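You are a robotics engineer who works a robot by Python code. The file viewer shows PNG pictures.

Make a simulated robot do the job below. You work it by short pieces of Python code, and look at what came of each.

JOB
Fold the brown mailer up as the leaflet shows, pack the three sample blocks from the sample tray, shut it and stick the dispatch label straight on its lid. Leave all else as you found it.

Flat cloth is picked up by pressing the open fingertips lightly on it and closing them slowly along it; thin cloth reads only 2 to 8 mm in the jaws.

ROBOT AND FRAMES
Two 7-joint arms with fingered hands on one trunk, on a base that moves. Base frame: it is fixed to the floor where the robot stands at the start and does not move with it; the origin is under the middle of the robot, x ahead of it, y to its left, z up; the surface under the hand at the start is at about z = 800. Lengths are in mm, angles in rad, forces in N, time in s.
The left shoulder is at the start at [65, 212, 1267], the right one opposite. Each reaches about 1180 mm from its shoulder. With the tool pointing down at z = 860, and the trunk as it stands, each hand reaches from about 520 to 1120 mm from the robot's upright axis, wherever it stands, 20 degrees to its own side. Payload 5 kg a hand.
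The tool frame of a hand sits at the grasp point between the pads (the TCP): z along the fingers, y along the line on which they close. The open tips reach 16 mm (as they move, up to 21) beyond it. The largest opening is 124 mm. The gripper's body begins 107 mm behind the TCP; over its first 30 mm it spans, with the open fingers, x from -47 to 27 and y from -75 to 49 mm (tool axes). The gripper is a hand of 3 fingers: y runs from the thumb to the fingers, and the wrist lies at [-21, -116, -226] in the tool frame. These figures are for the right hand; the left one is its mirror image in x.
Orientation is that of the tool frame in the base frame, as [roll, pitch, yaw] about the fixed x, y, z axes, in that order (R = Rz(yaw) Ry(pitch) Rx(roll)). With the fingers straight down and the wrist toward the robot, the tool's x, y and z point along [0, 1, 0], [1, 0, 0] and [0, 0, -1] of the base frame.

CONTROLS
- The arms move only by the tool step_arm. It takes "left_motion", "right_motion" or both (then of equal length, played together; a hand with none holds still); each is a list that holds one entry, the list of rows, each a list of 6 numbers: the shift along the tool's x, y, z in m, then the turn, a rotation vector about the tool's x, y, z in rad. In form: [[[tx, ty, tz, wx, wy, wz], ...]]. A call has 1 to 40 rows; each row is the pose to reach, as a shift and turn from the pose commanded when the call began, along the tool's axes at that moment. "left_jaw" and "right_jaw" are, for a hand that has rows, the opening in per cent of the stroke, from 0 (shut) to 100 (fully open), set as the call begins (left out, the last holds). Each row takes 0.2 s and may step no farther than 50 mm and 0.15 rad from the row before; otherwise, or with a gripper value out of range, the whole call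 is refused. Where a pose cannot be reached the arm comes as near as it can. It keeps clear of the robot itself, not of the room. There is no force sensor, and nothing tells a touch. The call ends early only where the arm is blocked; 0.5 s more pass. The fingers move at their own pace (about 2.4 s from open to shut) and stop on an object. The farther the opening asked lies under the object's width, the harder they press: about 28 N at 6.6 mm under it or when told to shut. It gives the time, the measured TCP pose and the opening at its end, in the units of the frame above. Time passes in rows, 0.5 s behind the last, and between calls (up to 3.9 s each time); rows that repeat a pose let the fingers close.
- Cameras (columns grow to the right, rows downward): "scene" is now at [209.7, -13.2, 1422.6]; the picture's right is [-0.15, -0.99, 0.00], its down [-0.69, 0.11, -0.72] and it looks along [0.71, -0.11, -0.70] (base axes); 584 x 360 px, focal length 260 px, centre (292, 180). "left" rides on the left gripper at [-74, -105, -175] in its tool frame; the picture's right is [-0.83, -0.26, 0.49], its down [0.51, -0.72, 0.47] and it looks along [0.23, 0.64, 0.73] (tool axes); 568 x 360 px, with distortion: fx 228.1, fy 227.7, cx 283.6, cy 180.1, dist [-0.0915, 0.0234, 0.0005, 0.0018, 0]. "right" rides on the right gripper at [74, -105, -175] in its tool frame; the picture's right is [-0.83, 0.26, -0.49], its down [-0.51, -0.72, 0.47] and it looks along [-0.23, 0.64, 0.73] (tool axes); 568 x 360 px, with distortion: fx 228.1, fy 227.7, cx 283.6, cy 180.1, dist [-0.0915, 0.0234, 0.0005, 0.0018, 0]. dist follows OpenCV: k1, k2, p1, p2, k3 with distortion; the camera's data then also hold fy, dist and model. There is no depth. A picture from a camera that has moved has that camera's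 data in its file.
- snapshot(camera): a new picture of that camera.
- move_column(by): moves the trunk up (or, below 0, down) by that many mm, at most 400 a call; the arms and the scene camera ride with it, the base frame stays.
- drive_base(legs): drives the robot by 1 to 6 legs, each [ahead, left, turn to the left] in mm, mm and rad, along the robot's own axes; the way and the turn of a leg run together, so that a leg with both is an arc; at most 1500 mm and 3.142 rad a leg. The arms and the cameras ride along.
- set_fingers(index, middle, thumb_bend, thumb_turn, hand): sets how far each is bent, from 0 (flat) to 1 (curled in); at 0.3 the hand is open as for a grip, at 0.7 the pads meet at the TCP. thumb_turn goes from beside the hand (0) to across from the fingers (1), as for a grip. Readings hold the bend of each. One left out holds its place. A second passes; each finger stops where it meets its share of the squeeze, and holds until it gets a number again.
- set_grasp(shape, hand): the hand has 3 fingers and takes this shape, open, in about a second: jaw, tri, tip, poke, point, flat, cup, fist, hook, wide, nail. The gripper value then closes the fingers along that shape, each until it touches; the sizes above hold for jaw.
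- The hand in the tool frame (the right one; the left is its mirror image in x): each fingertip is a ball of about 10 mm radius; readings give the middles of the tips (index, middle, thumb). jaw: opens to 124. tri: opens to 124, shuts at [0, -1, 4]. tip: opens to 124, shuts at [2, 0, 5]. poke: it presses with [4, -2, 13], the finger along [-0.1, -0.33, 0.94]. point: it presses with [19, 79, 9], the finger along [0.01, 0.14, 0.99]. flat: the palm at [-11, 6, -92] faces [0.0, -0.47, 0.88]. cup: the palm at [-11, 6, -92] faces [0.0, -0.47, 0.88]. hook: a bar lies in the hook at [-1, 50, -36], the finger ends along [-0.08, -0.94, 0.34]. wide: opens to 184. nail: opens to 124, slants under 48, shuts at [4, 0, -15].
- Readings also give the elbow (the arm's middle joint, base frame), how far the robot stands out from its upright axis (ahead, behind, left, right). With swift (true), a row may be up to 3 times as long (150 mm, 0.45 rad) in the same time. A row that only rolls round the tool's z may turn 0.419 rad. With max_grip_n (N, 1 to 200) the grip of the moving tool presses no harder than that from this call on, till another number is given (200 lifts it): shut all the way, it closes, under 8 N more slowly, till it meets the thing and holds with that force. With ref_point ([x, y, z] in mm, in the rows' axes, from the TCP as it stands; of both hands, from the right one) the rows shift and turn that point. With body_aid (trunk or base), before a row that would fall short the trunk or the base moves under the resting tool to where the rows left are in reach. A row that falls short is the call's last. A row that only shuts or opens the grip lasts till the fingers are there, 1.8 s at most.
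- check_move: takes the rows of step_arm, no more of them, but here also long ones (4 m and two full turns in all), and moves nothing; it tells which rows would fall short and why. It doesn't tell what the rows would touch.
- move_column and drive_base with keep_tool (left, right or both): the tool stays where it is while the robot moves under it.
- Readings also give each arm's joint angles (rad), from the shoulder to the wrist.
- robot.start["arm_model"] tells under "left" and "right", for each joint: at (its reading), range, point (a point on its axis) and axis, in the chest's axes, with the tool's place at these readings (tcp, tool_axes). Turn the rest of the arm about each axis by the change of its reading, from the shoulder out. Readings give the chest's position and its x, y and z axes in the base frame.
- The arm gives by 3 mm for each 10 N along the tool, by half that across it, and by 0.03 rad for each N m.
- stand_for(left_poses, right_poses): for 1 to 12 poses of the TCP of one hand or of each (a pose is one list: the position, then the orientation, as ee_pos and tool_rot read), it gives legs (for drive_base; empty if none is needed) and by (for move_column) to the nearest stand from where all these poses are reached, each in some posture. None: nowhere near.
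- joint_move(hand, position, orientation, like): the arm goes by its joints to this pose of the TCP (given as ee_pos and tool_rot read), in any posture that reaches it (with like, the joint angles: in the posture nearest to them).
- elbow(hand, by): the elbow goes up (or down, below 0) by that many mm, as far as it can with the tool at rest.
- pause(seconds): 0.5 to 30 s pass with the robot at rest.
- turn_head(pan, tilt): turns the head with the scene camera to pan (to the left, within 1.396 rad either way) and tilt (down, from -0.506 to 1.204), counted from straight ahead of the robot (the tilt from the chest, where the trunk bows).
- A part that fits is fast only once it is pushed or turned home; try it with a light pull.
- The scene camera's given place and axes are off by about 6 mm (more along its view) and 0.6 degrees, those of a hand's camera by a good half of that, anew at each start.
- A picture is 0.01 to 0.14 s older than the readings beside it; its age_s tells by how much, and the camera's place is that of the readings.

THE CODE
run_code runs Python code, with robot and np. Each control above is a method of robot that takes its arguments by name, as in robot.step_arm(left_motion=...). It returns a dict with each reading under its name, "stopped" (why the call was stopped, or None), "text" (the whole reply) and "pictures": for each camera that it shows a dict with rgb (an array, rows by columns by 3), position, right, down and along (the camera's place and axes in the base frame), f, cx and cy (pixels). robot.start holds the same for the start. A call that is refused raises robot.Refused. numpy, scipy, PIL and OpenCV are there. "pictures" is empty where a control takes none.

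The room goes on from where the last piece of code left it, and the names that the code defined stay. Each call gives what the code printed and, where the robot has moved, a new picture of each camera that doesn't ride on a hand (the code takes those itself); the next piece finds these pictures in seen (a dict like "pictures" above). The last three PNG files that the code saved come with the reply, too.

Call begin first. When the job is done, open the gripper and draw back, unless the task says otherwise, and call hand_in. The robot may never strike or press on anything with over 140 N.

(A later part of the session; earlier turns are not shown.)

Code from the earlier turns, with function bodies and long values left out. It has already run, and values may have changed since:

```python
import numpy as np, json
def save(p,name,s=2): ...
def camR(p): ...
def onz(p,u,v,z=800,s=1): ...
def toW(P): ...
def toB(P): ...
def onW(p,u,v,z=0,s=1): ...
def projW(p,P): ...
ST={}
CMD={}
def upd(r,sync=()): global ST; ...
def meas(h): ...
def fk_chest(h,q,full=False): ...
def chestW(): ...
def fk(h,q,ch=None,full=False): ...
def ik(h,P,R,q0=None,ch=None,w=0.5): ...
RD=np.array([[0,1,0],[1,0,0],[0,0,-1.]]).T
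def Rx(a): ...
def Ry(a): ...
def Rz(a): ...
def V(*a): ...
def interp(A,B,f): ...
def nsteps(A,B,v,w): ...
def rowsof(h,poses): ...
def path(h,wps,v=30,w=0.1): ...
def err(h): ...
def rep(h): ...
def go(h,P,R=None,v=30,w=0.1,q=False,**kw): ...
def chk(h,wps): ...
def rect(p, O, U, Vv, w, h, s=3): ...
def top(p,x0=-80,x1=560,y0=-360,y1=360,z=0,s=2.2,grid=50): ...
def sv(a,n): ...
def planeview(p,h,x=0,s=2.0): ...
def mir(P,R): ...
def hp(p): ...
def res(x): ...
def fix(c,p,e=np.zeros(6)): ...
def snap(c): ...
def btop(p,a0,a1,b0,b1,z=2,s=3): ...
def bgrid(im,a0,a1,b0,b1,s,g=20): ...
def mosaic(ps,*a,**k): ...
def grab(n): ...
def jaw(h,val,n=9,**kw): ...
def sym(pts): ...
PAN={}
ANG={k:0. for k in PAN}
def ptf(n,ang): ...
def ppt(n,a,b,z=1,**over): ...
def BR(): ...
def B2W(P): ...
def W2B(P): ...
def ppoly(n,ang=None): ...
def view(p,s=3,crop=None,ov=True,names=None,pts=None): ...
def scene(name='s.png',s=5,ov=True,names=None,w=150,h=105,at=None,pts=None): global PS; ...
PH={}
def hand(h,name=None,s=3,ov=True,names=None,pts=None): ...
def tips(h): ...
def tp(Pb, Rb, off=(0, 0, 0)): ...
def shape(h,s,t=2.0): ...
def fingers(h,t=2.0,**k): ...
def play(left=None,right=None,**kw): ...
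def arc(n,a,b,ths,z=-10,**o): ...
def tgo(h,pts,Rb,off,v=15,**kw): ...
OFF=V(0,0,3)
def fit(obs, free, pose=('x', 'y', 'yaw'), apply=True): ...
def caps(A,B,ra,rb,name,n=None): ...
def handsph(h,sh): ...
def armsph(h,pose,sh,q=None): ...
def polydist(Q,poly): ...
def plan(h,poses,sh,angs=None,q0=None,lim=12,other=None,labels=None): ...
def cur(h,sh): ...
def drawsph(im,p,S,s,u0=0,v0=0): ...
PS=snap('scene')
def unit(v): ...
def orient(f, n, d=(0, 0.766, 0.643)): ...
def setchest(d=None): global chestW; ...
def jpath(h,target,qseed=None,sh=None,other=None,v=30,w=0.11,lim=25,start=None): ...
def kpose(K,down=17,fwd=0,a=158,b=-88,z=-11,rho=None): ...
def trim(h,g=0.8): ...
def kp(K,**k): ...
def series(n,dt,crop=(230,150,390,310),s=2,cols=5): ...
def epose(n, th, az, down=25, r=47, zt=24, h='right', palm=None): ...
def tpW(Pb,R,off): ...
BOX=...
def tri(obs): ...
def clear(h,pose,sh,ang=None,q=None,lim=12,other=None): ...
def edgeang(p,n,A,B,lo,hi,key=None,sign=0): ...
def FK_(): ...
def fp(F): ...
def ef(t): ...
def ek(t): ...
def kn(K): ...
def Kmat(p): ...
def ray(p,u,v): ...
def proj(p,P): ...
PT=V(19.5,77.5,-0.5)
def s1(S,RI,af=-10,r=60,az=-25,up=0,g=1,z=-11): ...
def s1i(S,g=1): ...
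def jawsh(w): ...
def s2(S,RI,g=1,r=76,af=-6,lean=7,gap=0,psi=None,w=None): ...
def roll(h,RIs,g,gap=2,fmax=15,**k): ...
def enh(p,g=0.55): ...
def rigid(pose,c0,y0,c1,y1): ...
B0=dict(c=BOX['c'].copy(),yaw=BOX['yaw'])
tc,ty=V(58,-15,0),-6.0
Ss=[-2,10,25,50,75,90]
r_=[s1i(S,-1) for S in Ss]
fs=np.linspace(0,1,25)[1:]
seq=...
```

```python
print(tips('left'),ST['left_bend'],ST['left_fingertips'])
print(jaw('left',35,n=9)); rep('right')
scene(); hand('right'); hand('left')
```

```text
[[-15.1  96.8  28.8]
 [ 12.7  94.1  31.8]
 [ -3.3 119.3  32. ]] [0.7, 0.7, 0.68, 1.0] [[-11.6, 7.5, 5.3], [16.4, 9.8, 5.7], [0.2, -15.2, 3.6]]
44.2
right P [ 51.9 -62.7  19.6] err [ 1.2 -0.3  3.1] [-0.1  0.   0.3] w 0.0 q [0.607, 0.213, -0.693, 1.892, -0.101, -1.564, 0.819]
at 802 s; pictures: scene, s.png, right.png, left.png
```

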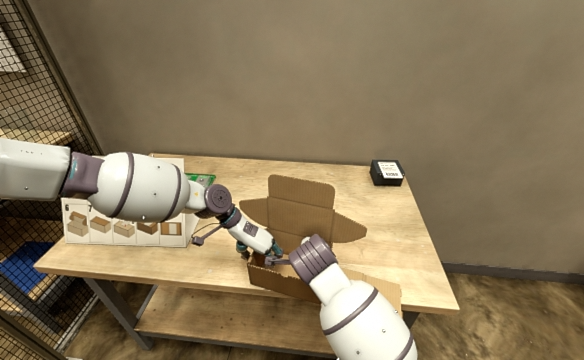

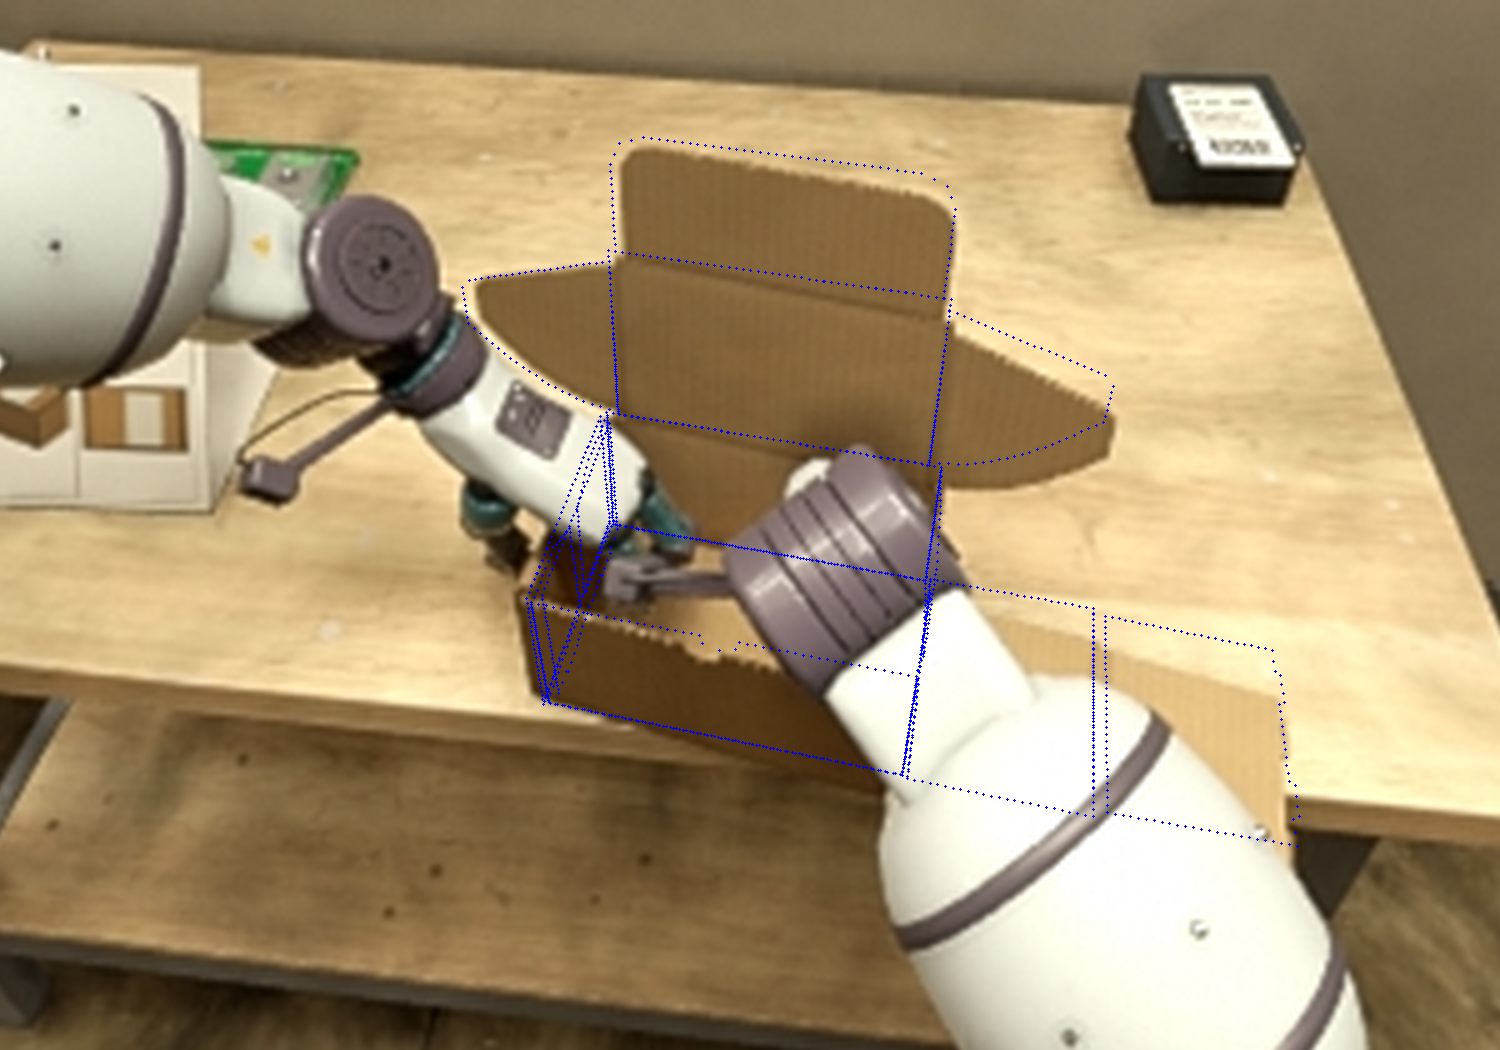

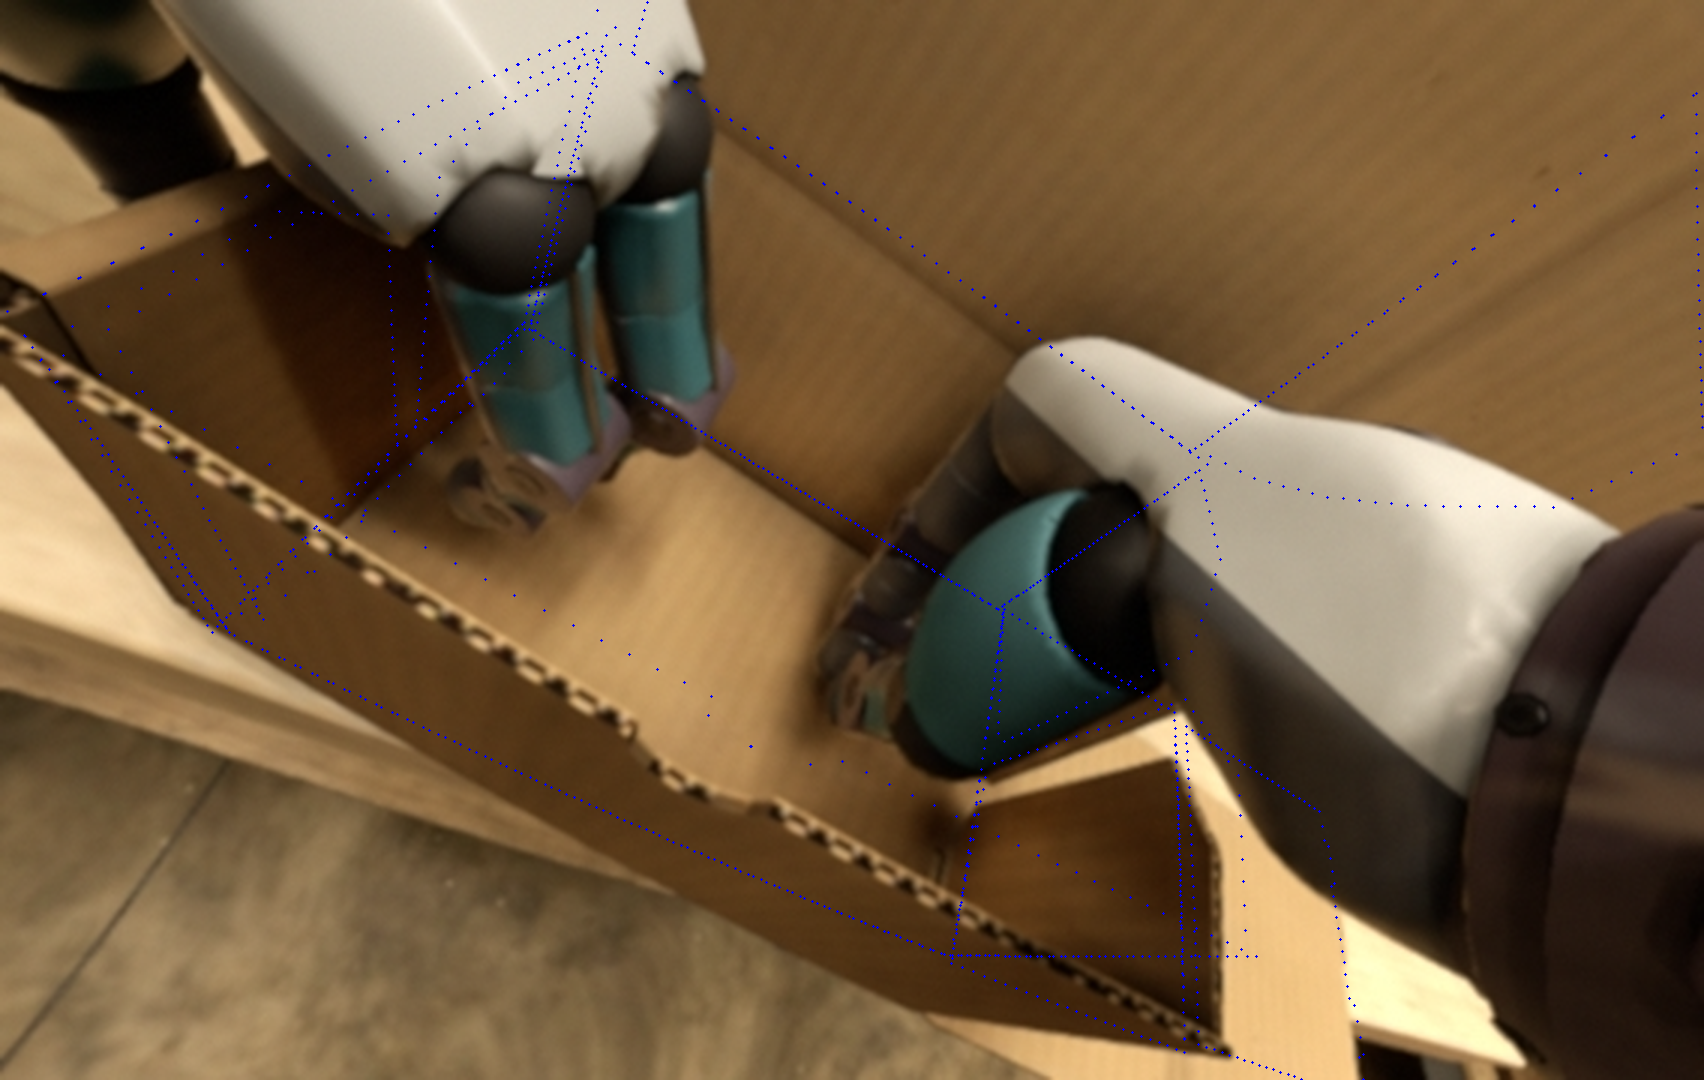

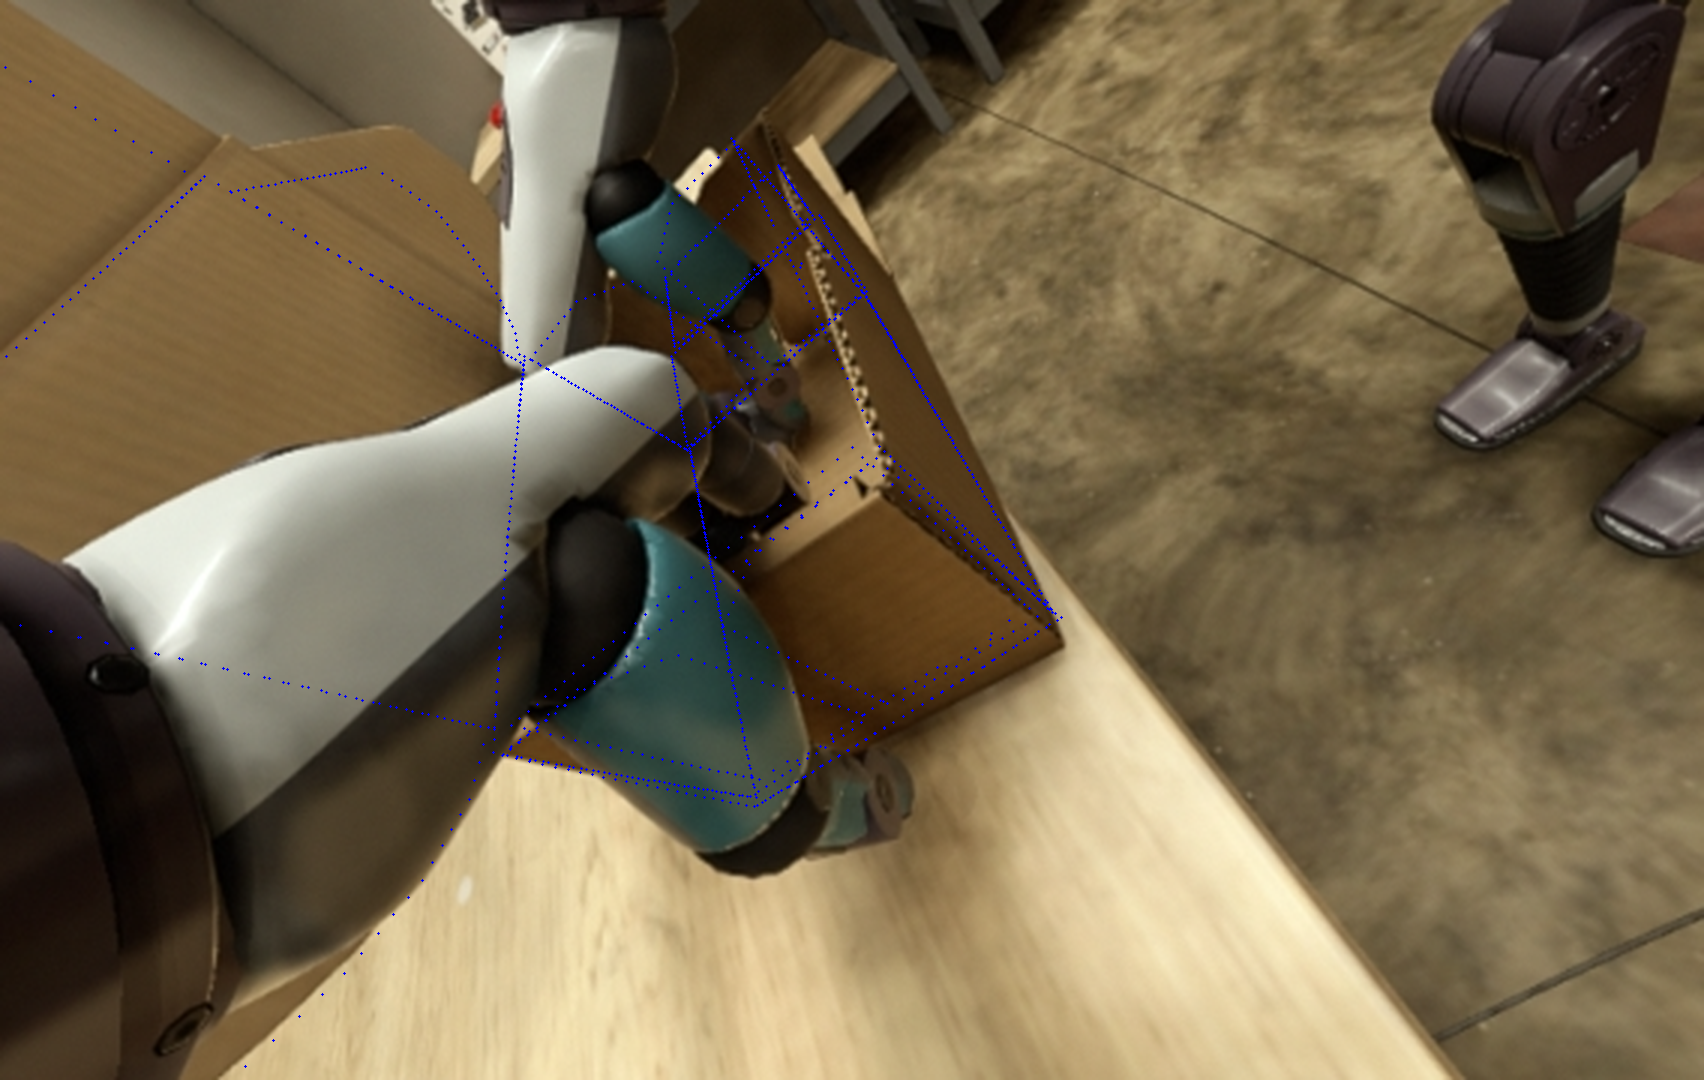

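```python
fit([(PH['right'],3,[('F',-169,-105,1230,1050),('base',-66.5,108,190,612),('base',-66.5,-108,925,1012),('F',-169,11,632,728),('F',-169,-11,775,803)]),(PH['left'],3,[('base',-67.5,109,1063,645),('F',-169,105,890,480),('F',-169,-105,762,113),('L',300,-97.5,225,137)]),(PS,None,[('Wr',255,-191.5,1114,421),('Wl',255,191.5,476,284),('L',300,-97.5,950,320),('L',300,97.5,620,258)])],['F','K'])
P,R=CMD['left']
plan('left',[(P+V(0,0,z),R) for z in (0,50,100,150)],jawsh(44) ,other=cur('right','shut'))
```

```text
res px [ 1.1  0.4  0.  -1.4 -1.8 -0.6  0.8 -2.1 -0.6 -0.3  1.8 -1.1  0.6 -3.7  1.1 -0.2  1.1  0.1  1.2 -0.4 -0.5 -0.6  1.1  0.2 -1.  -1.2]
BOX {'c': array([ 50.3, -11.9,   0. ]), 'yaw': np.float64(-10.7)} {'F': np.float64(87.6), 'K': np.float64(87.0)}
0 e0 [ 1.9  0.8 -2.2  1.7 -0.8  0.5  1.6] el [-181.  454.  528.] 
1 e0 [ 2.   0.8 -2.3  1.7 -0.8  0.6  1.7] el [-190.  462.  561.] 
2 e0 [ 2.1  0.8 -2.3  1.8 -0.8  0.6  1.7] el [-201.  470.  592.] 
3 e0 [ 2.2  0.8 -2.3  1.8 -0.8  0.7  1.8] el [-213.  476.  619.]
at 802 s; pictures: none, as the robot has not moved
```

```python
P,R=CMD['left']; go('left',P+V(0,0,130),R,v=20); go('left',P+V(-40,50,170),R,v=25,left_jaw=0)
P,R=CMD['right']; go('right',P+V(0,0,10),R,v=5); go('right',P+V(0,0,150),R,v=20)
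go('right',V(-40,-260,190),R,v=30)
ps0,a0=s1i(-2,-1)
print(ps0[0].round(),ST['right_joint angles'])
pre=(ps0[0]+V(-70,-10,-8),ps0[1]); pre2=(ps0[0]+V(-70,-10,120),ps0[1])
sq=jpath('right',pre2,[-0.1,0.4,-0.2,1.5,0.1,0.7,0.3],'point',other=cur('left','shut'))
plan('right',[pre2,pre,ps0],'point',q0=np.array([-0.1,0.4,-0.2,1.5,0.1,0.7,0.3]),lim=20)
HL=tp(V(-4,58,175),RD,OFF)
sl=jpath('left',HL,[0.5,0.35,-0.4,2,0.17,-1.39,0.43],'shut')
plan('left',[tp(V(-4,58,z),RD,OFF) for z in (175,120,60,14)],'shut',q0=np.array([0.5,0.35,-0.4,2,0.17,-1.39,0.43]),lim=15)
scene()
```

```text
left P [ 63.9  87.6 165. ] err [ 0.5 -3.7  0.3] [ 0.3 -0.   0.5] w 44.2 q [2.105, 0.84, -2.225, 1.784, -0.834, 0.648, 1.831]
left P [ 22.9 138.2 204.4] err [-0.4 -3.1 -0.3] [ 0.2 -0.1  0.5] w 18.9 q [2.171, 1.004, -2.208, 1.902, -0.911, 0.738, 1.873]
right P [ 51.1 -62.6  28.7] err [ 0.4 -0.3  2.2] [0.1 0.  0. ] w 0.0 q [0.616, 0.208, -0.686, 1.906, -0.099, -1.585, 0.813]
right P [ 52.6 -61.8 169.3] err [1.9 0.5 2.8] [0.1 0.  0. ] w 0.0 q [0.815, 0.216, -0.7, 2.044, 0.037, -1.869, 0.831]
right P [ -39.1 -258.   192.8] err [0.9 2.  2.8] [0.1 0.  0. ] w 0.0 q [0.569, 0.56, -0.37, 2.402, 0.291, -1.862, 0.75]
[ -77. -322.  -89.] [0.569, 0.56, -0.37, 2.402, 0.291, -1.862, 0.75]
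  2 / 14 [   5. -233.  133.] Wr/idx3:-2
  4 / 14 [  17. -234.  100.] Wr/idx3:6
jpath 14 rows [ 0.6  0.6 -0.4  2.4  0.3 -1.9  0.7] -> [-0.4  0.4  0.   2.   0.1  0.6  0.2]
0 e0 [-0.4  0.4  0.   2.   0.1  0.6  0.2] el [-797. -459.  170.] 
1 e0 [-0.3  0.3 -0.1  1.6  0.1  0.8  0.2] el [-751. -436.  133.] 
2 e0 [-0.1  0.3 -0.1  1.6  0.1  0.7  0.2] el [-700. -433.  109.] Ir/idx2:5
  8 / 33 [ 83. -73. 284.] T/mid3:8 T/th3:21
  10 / 33 [  98. -118.  316.] T/th3:-1 T/mid3:11 T/idx3:16
  24 / 33 [176. -51. 319.] T/th2:5
  26 / 33 [153. -21. 278.] T/th2:-10 T/idx2:16 T/mid3:25
  28 / 33 [123.   6. 239.] T/idx1:-12 L/idx3:-8 T/mid3:-8 L/mid3:-7 L/th3:6
  30 / 33 [ 89.  28. 204.] T/mid1:-5 L/mid2:0 T/idx1:11 T/palm:15 L/idx2:18
  32 / 33 [ 57.  46. 178.] L/mid1:23 T/mid1:24
jpath 33 rows [ 2.2  1.  -2.2  1.9 -0.9  0.7  1.9] -> [ 0.7  0.4 -0.4  2.1  0.3 -1.7  0.4]
0 e0 [ 0.7  0.4 -0.4  2.1  0.3 -1.7  0.4] el [-335.  295.  132.] 
1 e0 [ 0.6  0.4 -0.4  2.1  0.3 -1.6  0.4] el [-367.  299.  118.] 
2 e0 [ 0.5  0.4 -0.4  2.   0.3 -1.5  0.4] el [-397.  301.  108.] Il/mid1:14 Rl/mid1:15
3 e0 [ 0.5  0.4 -0.4  2.   0.2 -1.4  0.4] el [-416.  300.  101.] base/idx3:0 base/mid3:0 base/th3:0 table/idx3:2 table/mid3:2 table/th3:2 Il/palm:13 Rl/palm:13 Il/mid1:14 Rl/mid1:14
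at 811 s; pictures: scene, s.png
```

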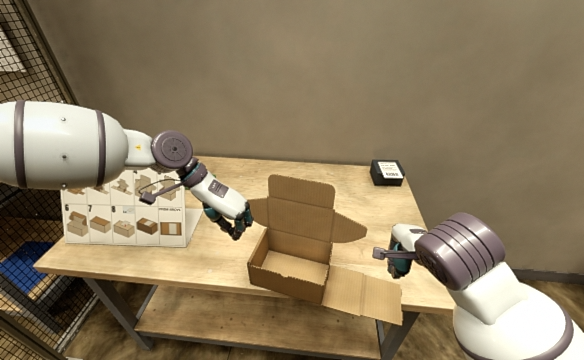

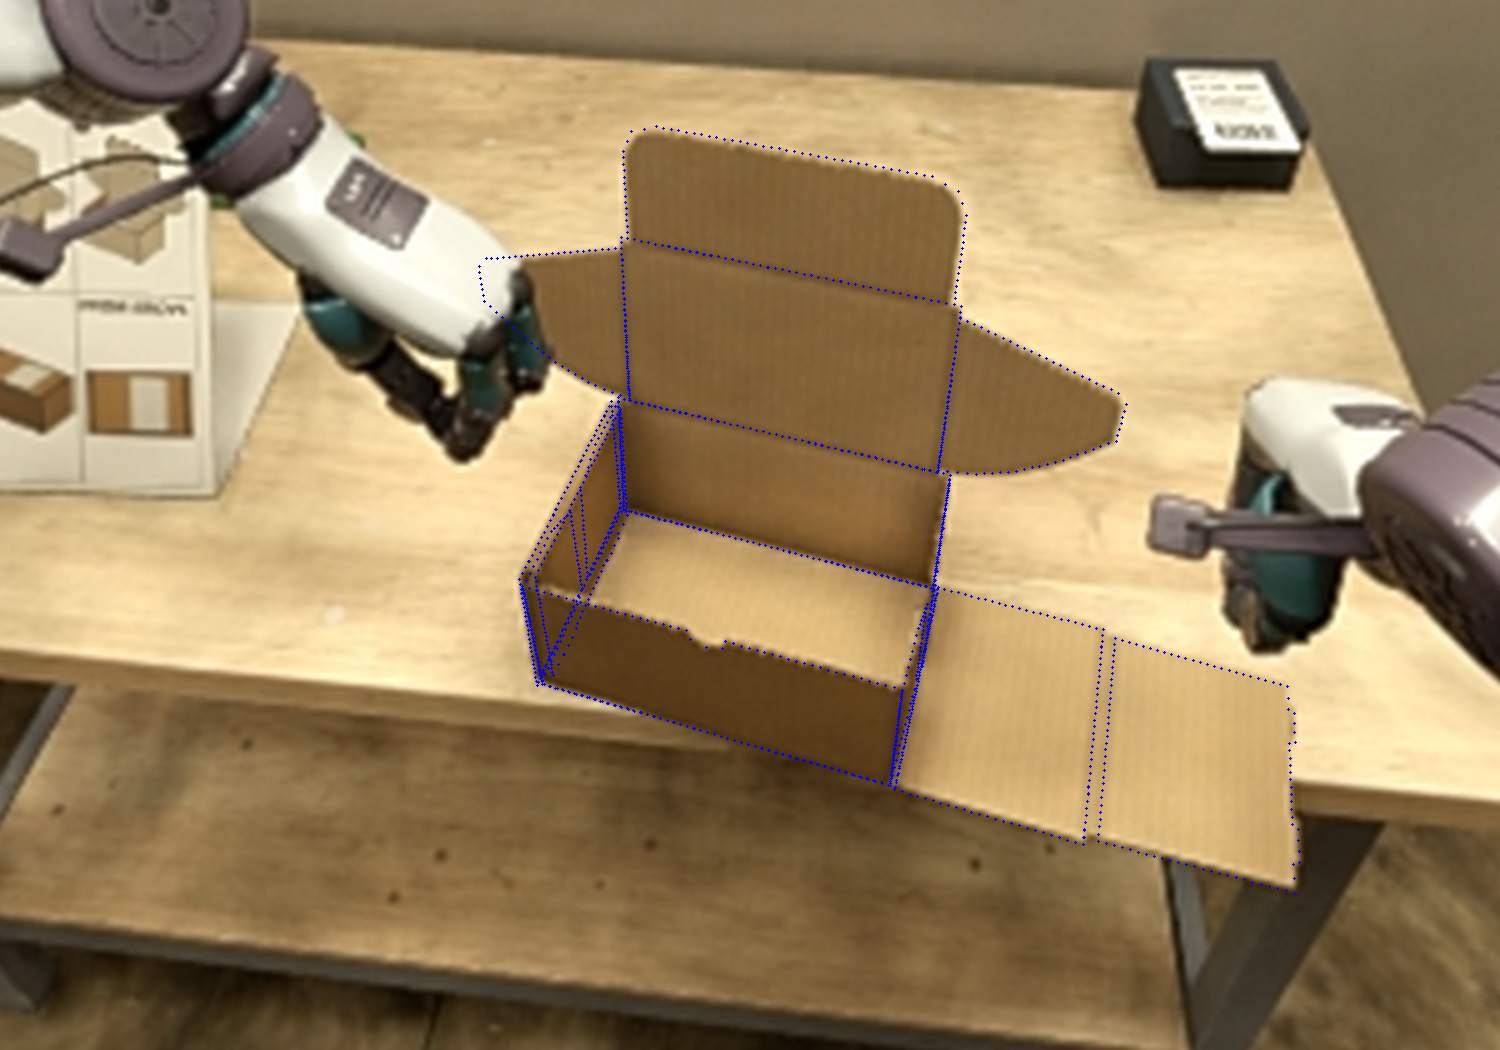

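```python
go('right',V(-60,-350,170),CMD['right'][1],v=30)
sq=jpath('right',pre2,[-0.1,0.4,-0.2,1.5,0.1,0.7,0.3],'point',other=cur('left','shut'))
P,R=CMD['left']
mid=(V(-70,190,270),R)
plan('left',[mid],'shut',lim=30)
HL0=(V(-60,150,250),HL[1])
s_=jpath('left',HL0,[0.5,0.35,-0.4,2,0.17,-1.39,0.43],'shut',start=mid,lim=40)
print(np.array([p for p,_ in s_]).round()[::3].tolist())
s2_=path('left',[mid,HL0],v=30); chk('left',s2_[:40])
```

```text
right P [ -60.1 -349.8  173.4] err [-0.1  0.2  3.4] [0.1 0.  0. ] w 0.0 q [0.365, 0.716, -0.143, 2.414, 0.431, -1.686, 0.695]
jpath 13 rows [ 0.4  0.7 -0.1  2.4  0.4 -1.7  0.7] -> [-0.4  0.4  0.   2.   0.1  0.6  0.2]
0 e0 [ 2.3  1.3 -2.2  2.1 -1.   0.9  2. ] el [-387.  591.  594.] 
jpath 36 rows [ 2.3  1.3 -2.2  2.1 -1.   0.9  2. ] -> [ 0.6  0.6 -0.1  2.4  0.6 -1.9  0.4]
[[-62.0, 166.0, 278.0], [-41.0, 98.0, 306.0], [-23.0, 31.0, 342.0], [-5.0, -32.0, 390.0], [19.0, -85.0, 449.0], [53.0, -104.0, 505.0], [87.0, -77.0, 518.0], [103.0, -30.0, 487.0], [93.0, 24.0, 427.0], [63.0, 68.0, 367.0], [15.0, 108.0, 309.0], [-36.0, 138.0, 266.0]]
left hand would fall short: row 19, 20, 21 (row 19: joint 6, 7 at its end (1 is at the shoulder); short by 3.0 mm and 0.105 rad; another posture of the arm reaches the last pose; with body_aid the robot looks for a place from which the rows are in reach)
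left fingertips at the last pose, as now bent (base frame): [[1133.0, 412.0, 1046.0], [1157.0, 418.0, 1047.0], [1142.0, 423.0, 1048.0]]
at 812 s; pictures: scene
```

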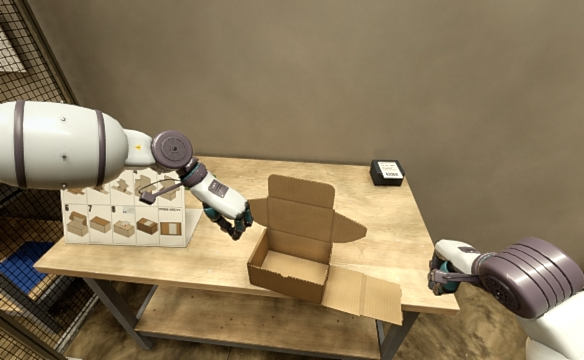

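```python
play(right=sq); rep('right'); shape('right','point',2)
go('left',*mid,v=25)
s_=jpath('left',HL0,[0.5,0.35,-0.4,2,0.17,-1.39,0.43],'shut',lim=40,other=cur('right','point'))
chk('left',s_[:40])
```

```text
right P [-147.3 -332.9   30.8] err [-0.5 -1.3  0.3] [-0.1  0.1  0.1] w 0.0 q [-0.405, 0.339, 0.052, 1.988, 0.016, 0.552, 0.286]
right point [0.28, 1.0, 1.0, 0.87] [[19.8, 76.3, 0.0], [-13.8, -9.1, -70.2], [23.5, 38.8, -33.1]]
left P [-72.2 186.4 268.9] err [-2.2 -3.6 -1.1] [ 0.   0.1 -0.1] w 0.3 q [2.318, 1.279, -2.183, 2.138, -1.019, 0.913, 1.981]
jpath 36 rows [ 2.3  1.3 -2.2  2.1 -1.   0.9  2. ] -> [ 0.6  0.6 -0.1  2.4  0.6 -1.9  0.4]
every row is in reach
left fingertips at the last pose, as now bent (base frame): [[1134.0, 412.0, 1046.0], [1157.0, 418.0, 1047.0], [1142.0, 423.0, 1048.0]]
at 820 s; pictures: scene
```

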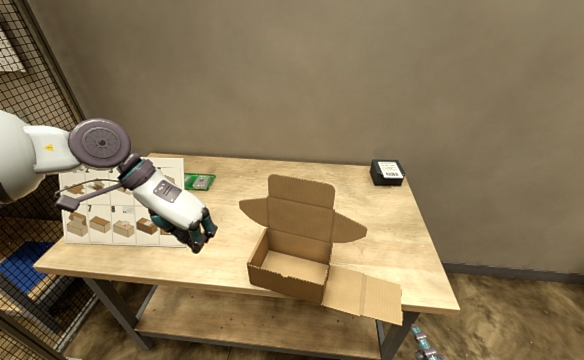

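```python
play(left=s_); rep('left'); print(PT,ST['right_fingertips'],ST['right_bend'])
go('left',*HL,v=25); trim('left'); 
plan('left',[tp(V(-4,56,z),RD,OFF) for z in (175,120,60,14)],'shut',lim=15)
tgo('left',[V(-4,56,30)],RD,OFF,v=20)
hand('left'); hand('right')
```

```text
left P [-59.2 146.1 251.3] err [ 0.8 -3.9  1.3] [ 0.2 -0.   0.1] w 0.3 q [1.751, 1.257, -1.634, 2.449, 0.843, -1.183, 1.148]
[19.5 77.5 -0.5] [[19.8, 76.3, 0.0], [-13.8, -9.1, -70.2], [22.7, 37.3, -33.1]] [0.28, 1.0, 1.0, 0.87]
left P [ 56.   43.6 175.1] err [-1.2 -2.2 -2.9] [ 0.3 -0.   0.1] w 0.3 q [1.663, 0.888, -1.665, 2.128, 0.724, -1.166, 1.243]
0 e0 [ 1.7  0.9 -1.7  2.1  0.7 -1.2  1.2] el [-221.  491.  471.] 
1 e0 [ 1.6  0.9 -1.7  2.1  0.6 -1.1  1.3] el [-222.  485.  444.] 
2 e0 [ 1.5  0.8 -1.7  2.   0.5 -1.1  1.3] el [-222.  476.  414.] 
3 e0 [ 1.5  0.8 -1.7  2.   0.5 -1.   1.3] el [-223.  468.  392.] base/idx3:0 base/mid3:0 base/th3:0 table/idx3:2 table/mid3:2 table/th3:2 Il/palm:15 Rl/palm:15
left err [1.5 0.7 2.6] [-0.2 -0.   0.1] tips [[5.0, 48.0, 31.0], [-1.0, 72.0, 33.0], [-7.0, 57.0, 34.0]]
at 834 s; pictures: scene, left.png, right.png
```

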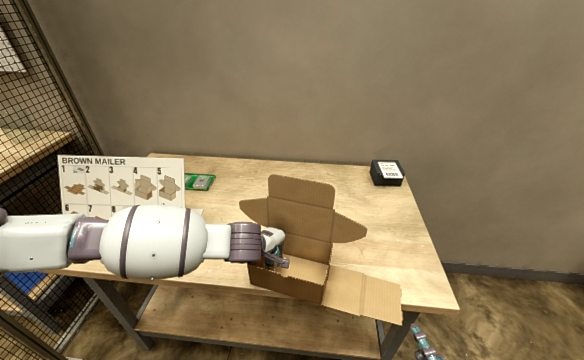

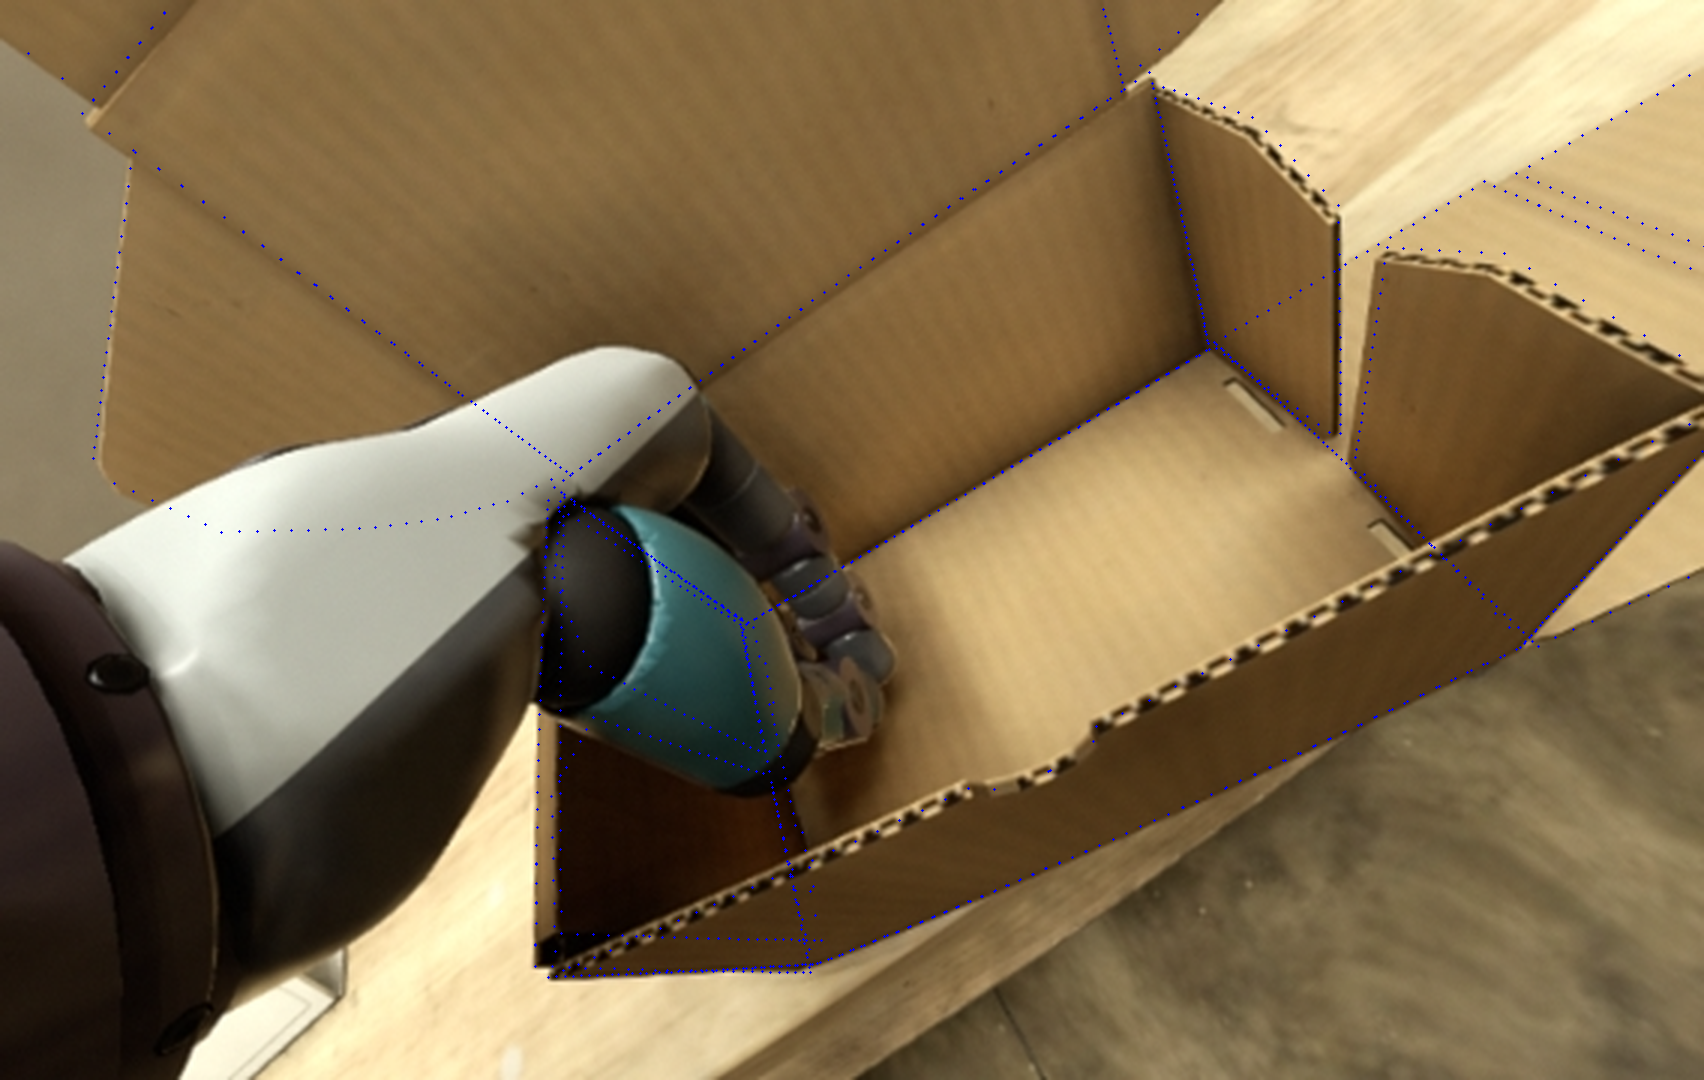

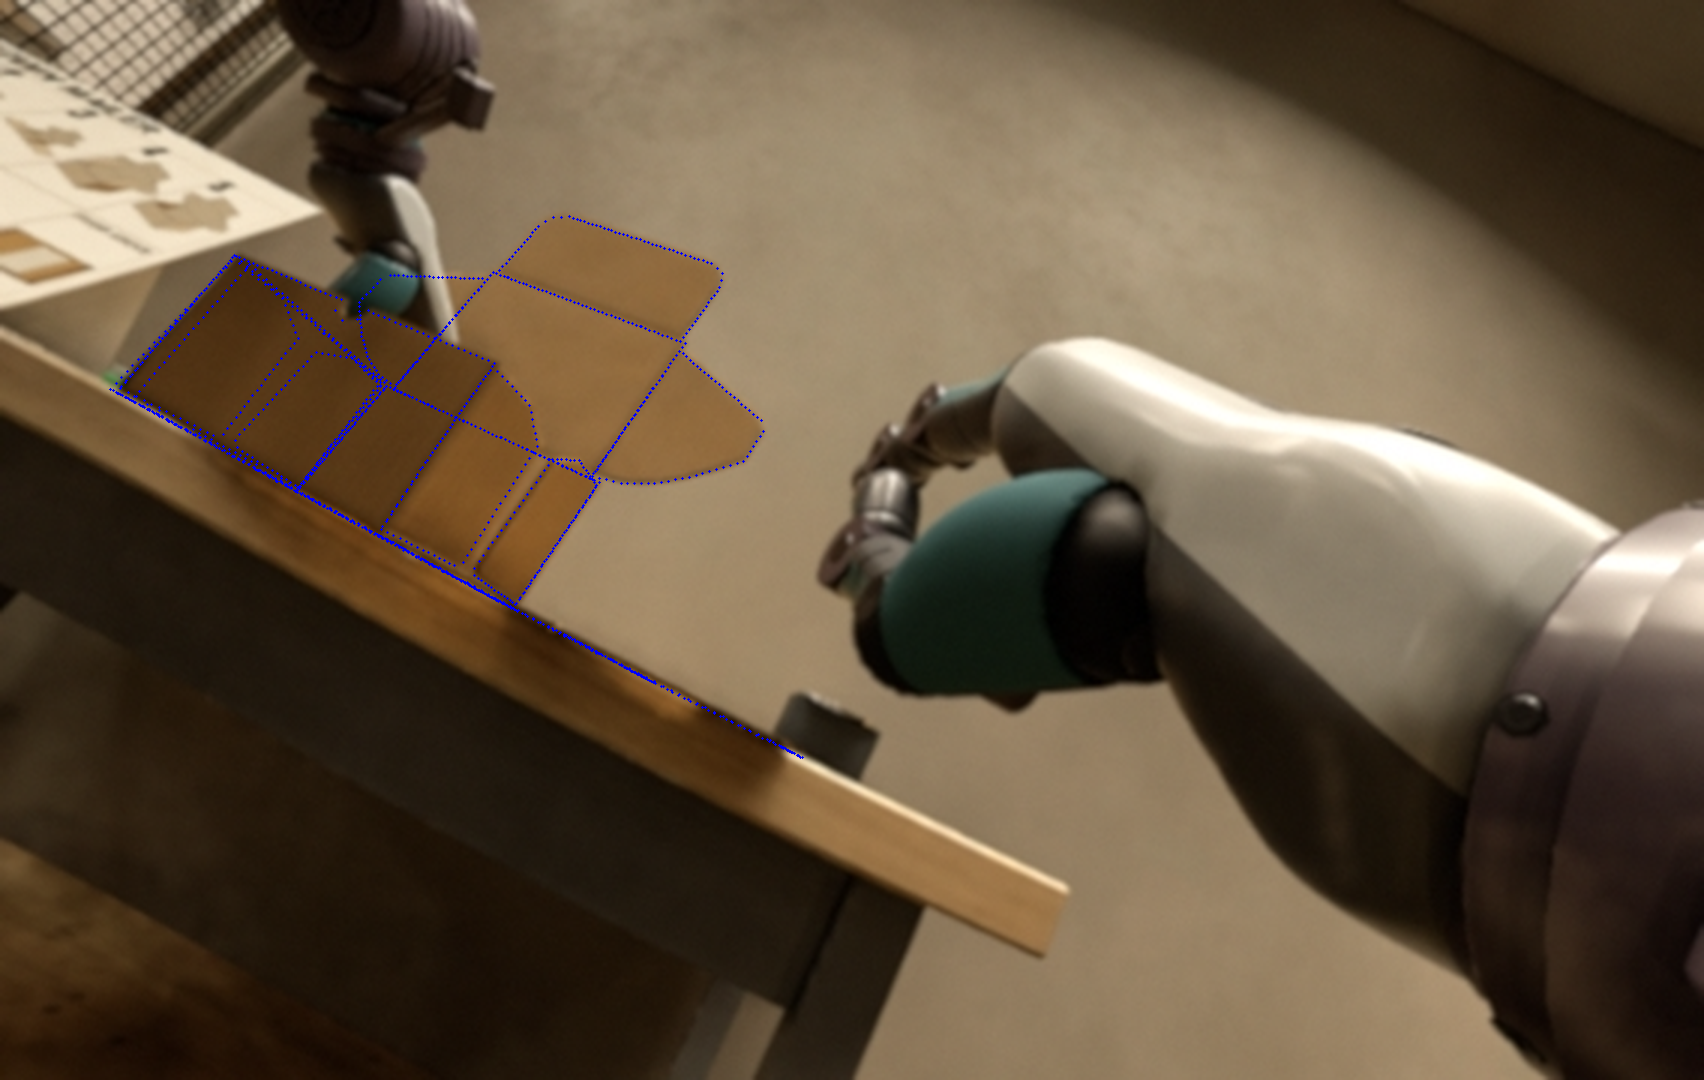

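```python
tgo('left',[V(-4,56,16)],RD,OFF,v=5); tgo('left',[V(-4,56,10)],RD,OFF,v=2)
Ss=[-2,3,10,17,25,37,50,62,75,83,90]
r_=[s1i(S,-1) for S in Ss]+[s1(90,RI,-35,70,-42,-25,g=-1) for RI in (38,46,55)]
plan('right',[pre,r_[0][0]],'point',lim=15)
q=plan('right',[x[0] for x in r_],'point',[x[1] for x in r_],other=cur('left','shut'),labels=Ss+[38,46,55],lim=10)
go('right',*pre,v=25); go('right',ps0[0]+V(0,0,-6),ps0[1],v=10); print(tips('right'))
hand('right')
```

```text
left err [1.6 0.4 2.1] [-0.2 -0.   0.1] tips [[5.0, 48.0, 17.0], [-1.0, 72.0, 18.0], [-6.0, 57.0, 20.0]]
left err [ 1.7 -1.4  5. ] [-0.3 -0.1  0.1] tips [[5.0, 46.0, 14.0], [-1.0, 70.0, 15.0], [-6.0, 55.0, 16.0]]
0 e0 [-0.3  0.3 -0.   1.6 -0.   0.8  0.3] el [-756. -415.  126.] 
1 e0 [-0.2  0.3 -0.   1.6 -0.   0.7  0.3] el [-704. -413.  103.] Ir/idx2:5
-2 e0 [-0.2  0.3 -0.   1.6 -0.   0.7  0.3] el [-704. -413.  103.] Ir/idx2:-2
3 e0 [-0.2  0.3 -0.   1.6 -0.   0.7  0.3] el [-711. -417.  106.] Ir/idx2:-2
10 e0 [-0.2  0.3 -0.   1.7 -0.   0.6  0.3] el [-718. -420.  110.] Ir/idx2:-1
17 e0 [-0.2  0.3 -0.   1.8 -0.   0.5  0.3] el [-727. -444.  123.] Ir/idx2:0
25 e0 [-0.2  0.4 -0.   2.  -0.   0.3  0.4] el [-729. -472.  136.] Ir/idx3:1
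37 e0 [-0.2  0.5 -0.1  2.1 -0.   0.1  0.4] el [-721. -497.  145.] Ir/idx3:1
50 e0 [-0.2  0.5 -0.1  2.2 -0.  -0.1  0.4] el [-697. -514.  145.] Ir/idx3:1
62 e0 [-0.1  0.6 -0.2  2.3  0.  -0.2  0.4] el [-666. -530.  143.] Ir/idx3:1
75 e0 [-0.   0.6 -0.3  2.3  0.1 -0.3  0.4] el [-627. -538.  138.] Ir/idx3:1
83 e0 [ 0.1  0.6 -0.4  2.3  0.1 -0.4  0.4] el [-597. -543.  136.] Ir/idx3:1
90 e0 [ 0.1  0.6 -0.4  2.3  0.1 -0.5  0.4] el [-571. -545.  134.] Ir/idx3:1
38 e0 [ 0.1  0.6 -0.4  2.3  0.1 -0.5  0.4] el [-569. -535.  128.] Ir/idx3:1
46 e0 [ 0.1  0.6 -0.5  2.3  0.1 -0.5  0.3] el [-568. -526.  122.] Ir/idx3:1
55 e0 [ 0.1  0.5 -0.5  2.2  0.1 -0.5  0.3] el [-567. -516.  117.] Ir/idx3:1
right P [-146.9 -329.5  -96. ] err [-0.1  2.1  1.5] [ 0.1 -0.3  0.1] w 119.0 q [-0.276, 0.281, -0.012, 1.628, -0.031, 0.796, 0.269]
right P [ -75.8 -320.   -95.1] err [1.  1.6 0.4] [0.  0.  0.2] w 119.0 q [-0.145, 0.281, -0.044, 1.574, -0.037, 0.719, 0.278]
[[ -48.5 -295.9  -24.6]
 [-122.4 -367.8  -76.7]
 [ -90.9 -312.6  -48. ]]
at 840 s; pictures: scene, right.png
```

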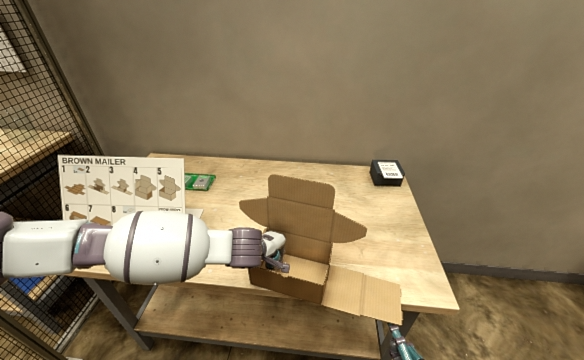

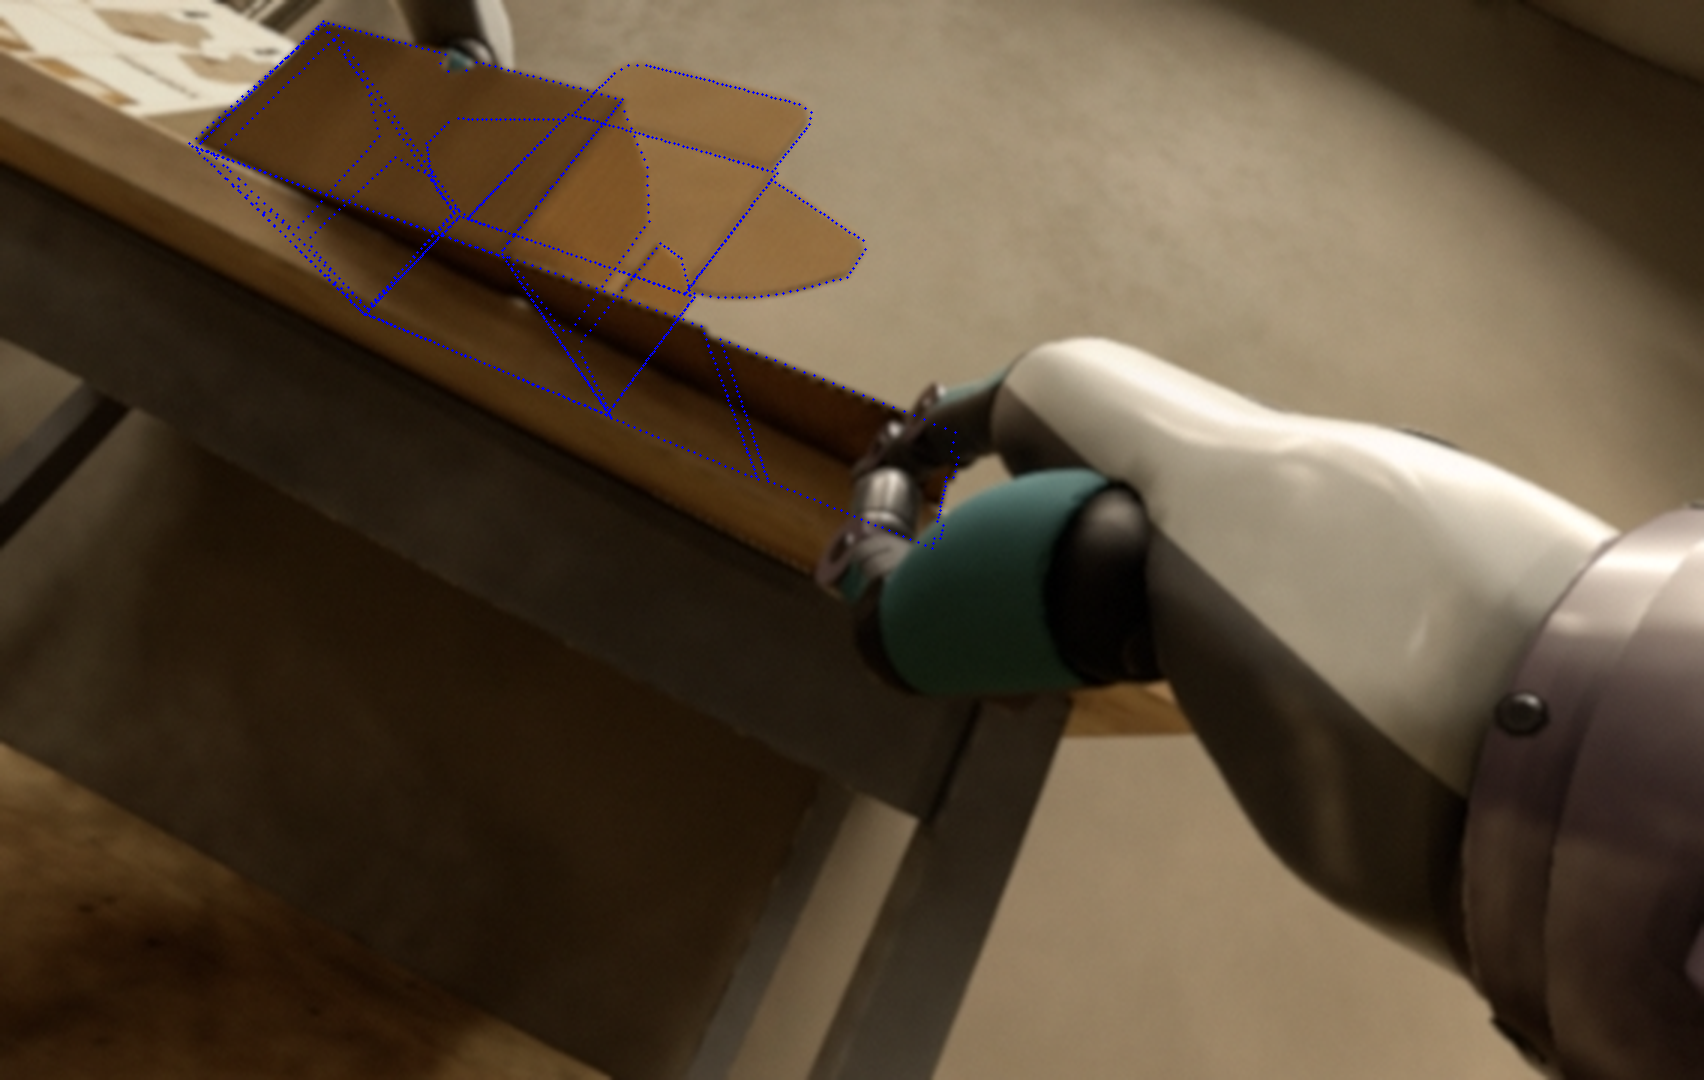

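```python
def s1j(S,g=-1):
    I=lambda ys:np.interp(S,[-2,10,25,50,75,90],ys)
    return s1(S,I([0,0,10,25,28,30]),I([-37,-36,-35,-35,-35,-35]),I([80,78,74,72,70,70]),I([-25,-25,-28,-32,-38,-42]),I([0,0,-8,-15,-20,-25]),g=g)
p0,_=s1j(-2); go('right',p0[0]+V(0,0,-5),p0[1],v=6)
r_=[s1j(S) for S in (-2,3,10,17,25,37,50,62)]
play(right=path('right',[x[0] for x in r_],v=9,w=0.05)); ANG.update(r_[-1][1]); rep('right'); rep('left')
scene(); hand('left')
```

```text
right P [ -63.8 -323.5  -94.4] err [1.1 0.4 0.1] [0.  0.  0.3] w 119.0 q [-0.122, 0.286, -0.047, 1.566, -0.035, 0.709, 0.284]
right P [ -53.2 -211.   109.1] err [-0.   1.5 -1. ] [ 0.2 -0.1  0.2] w 0.0 q [-0.11, 0.553, -0.206, 2.251, 0.026, -0.185, 0.386]
left P [58.9 42.2 17.9] err [ 2.2 -1.6  4.9] [-0.3 -0.1  0.2] w 0.3 q [1.456, 0.82, -1.742, 1.955, 0.463, -1.002, 1.337]
at 847 s; pictures: scene, s.png, left.png
```

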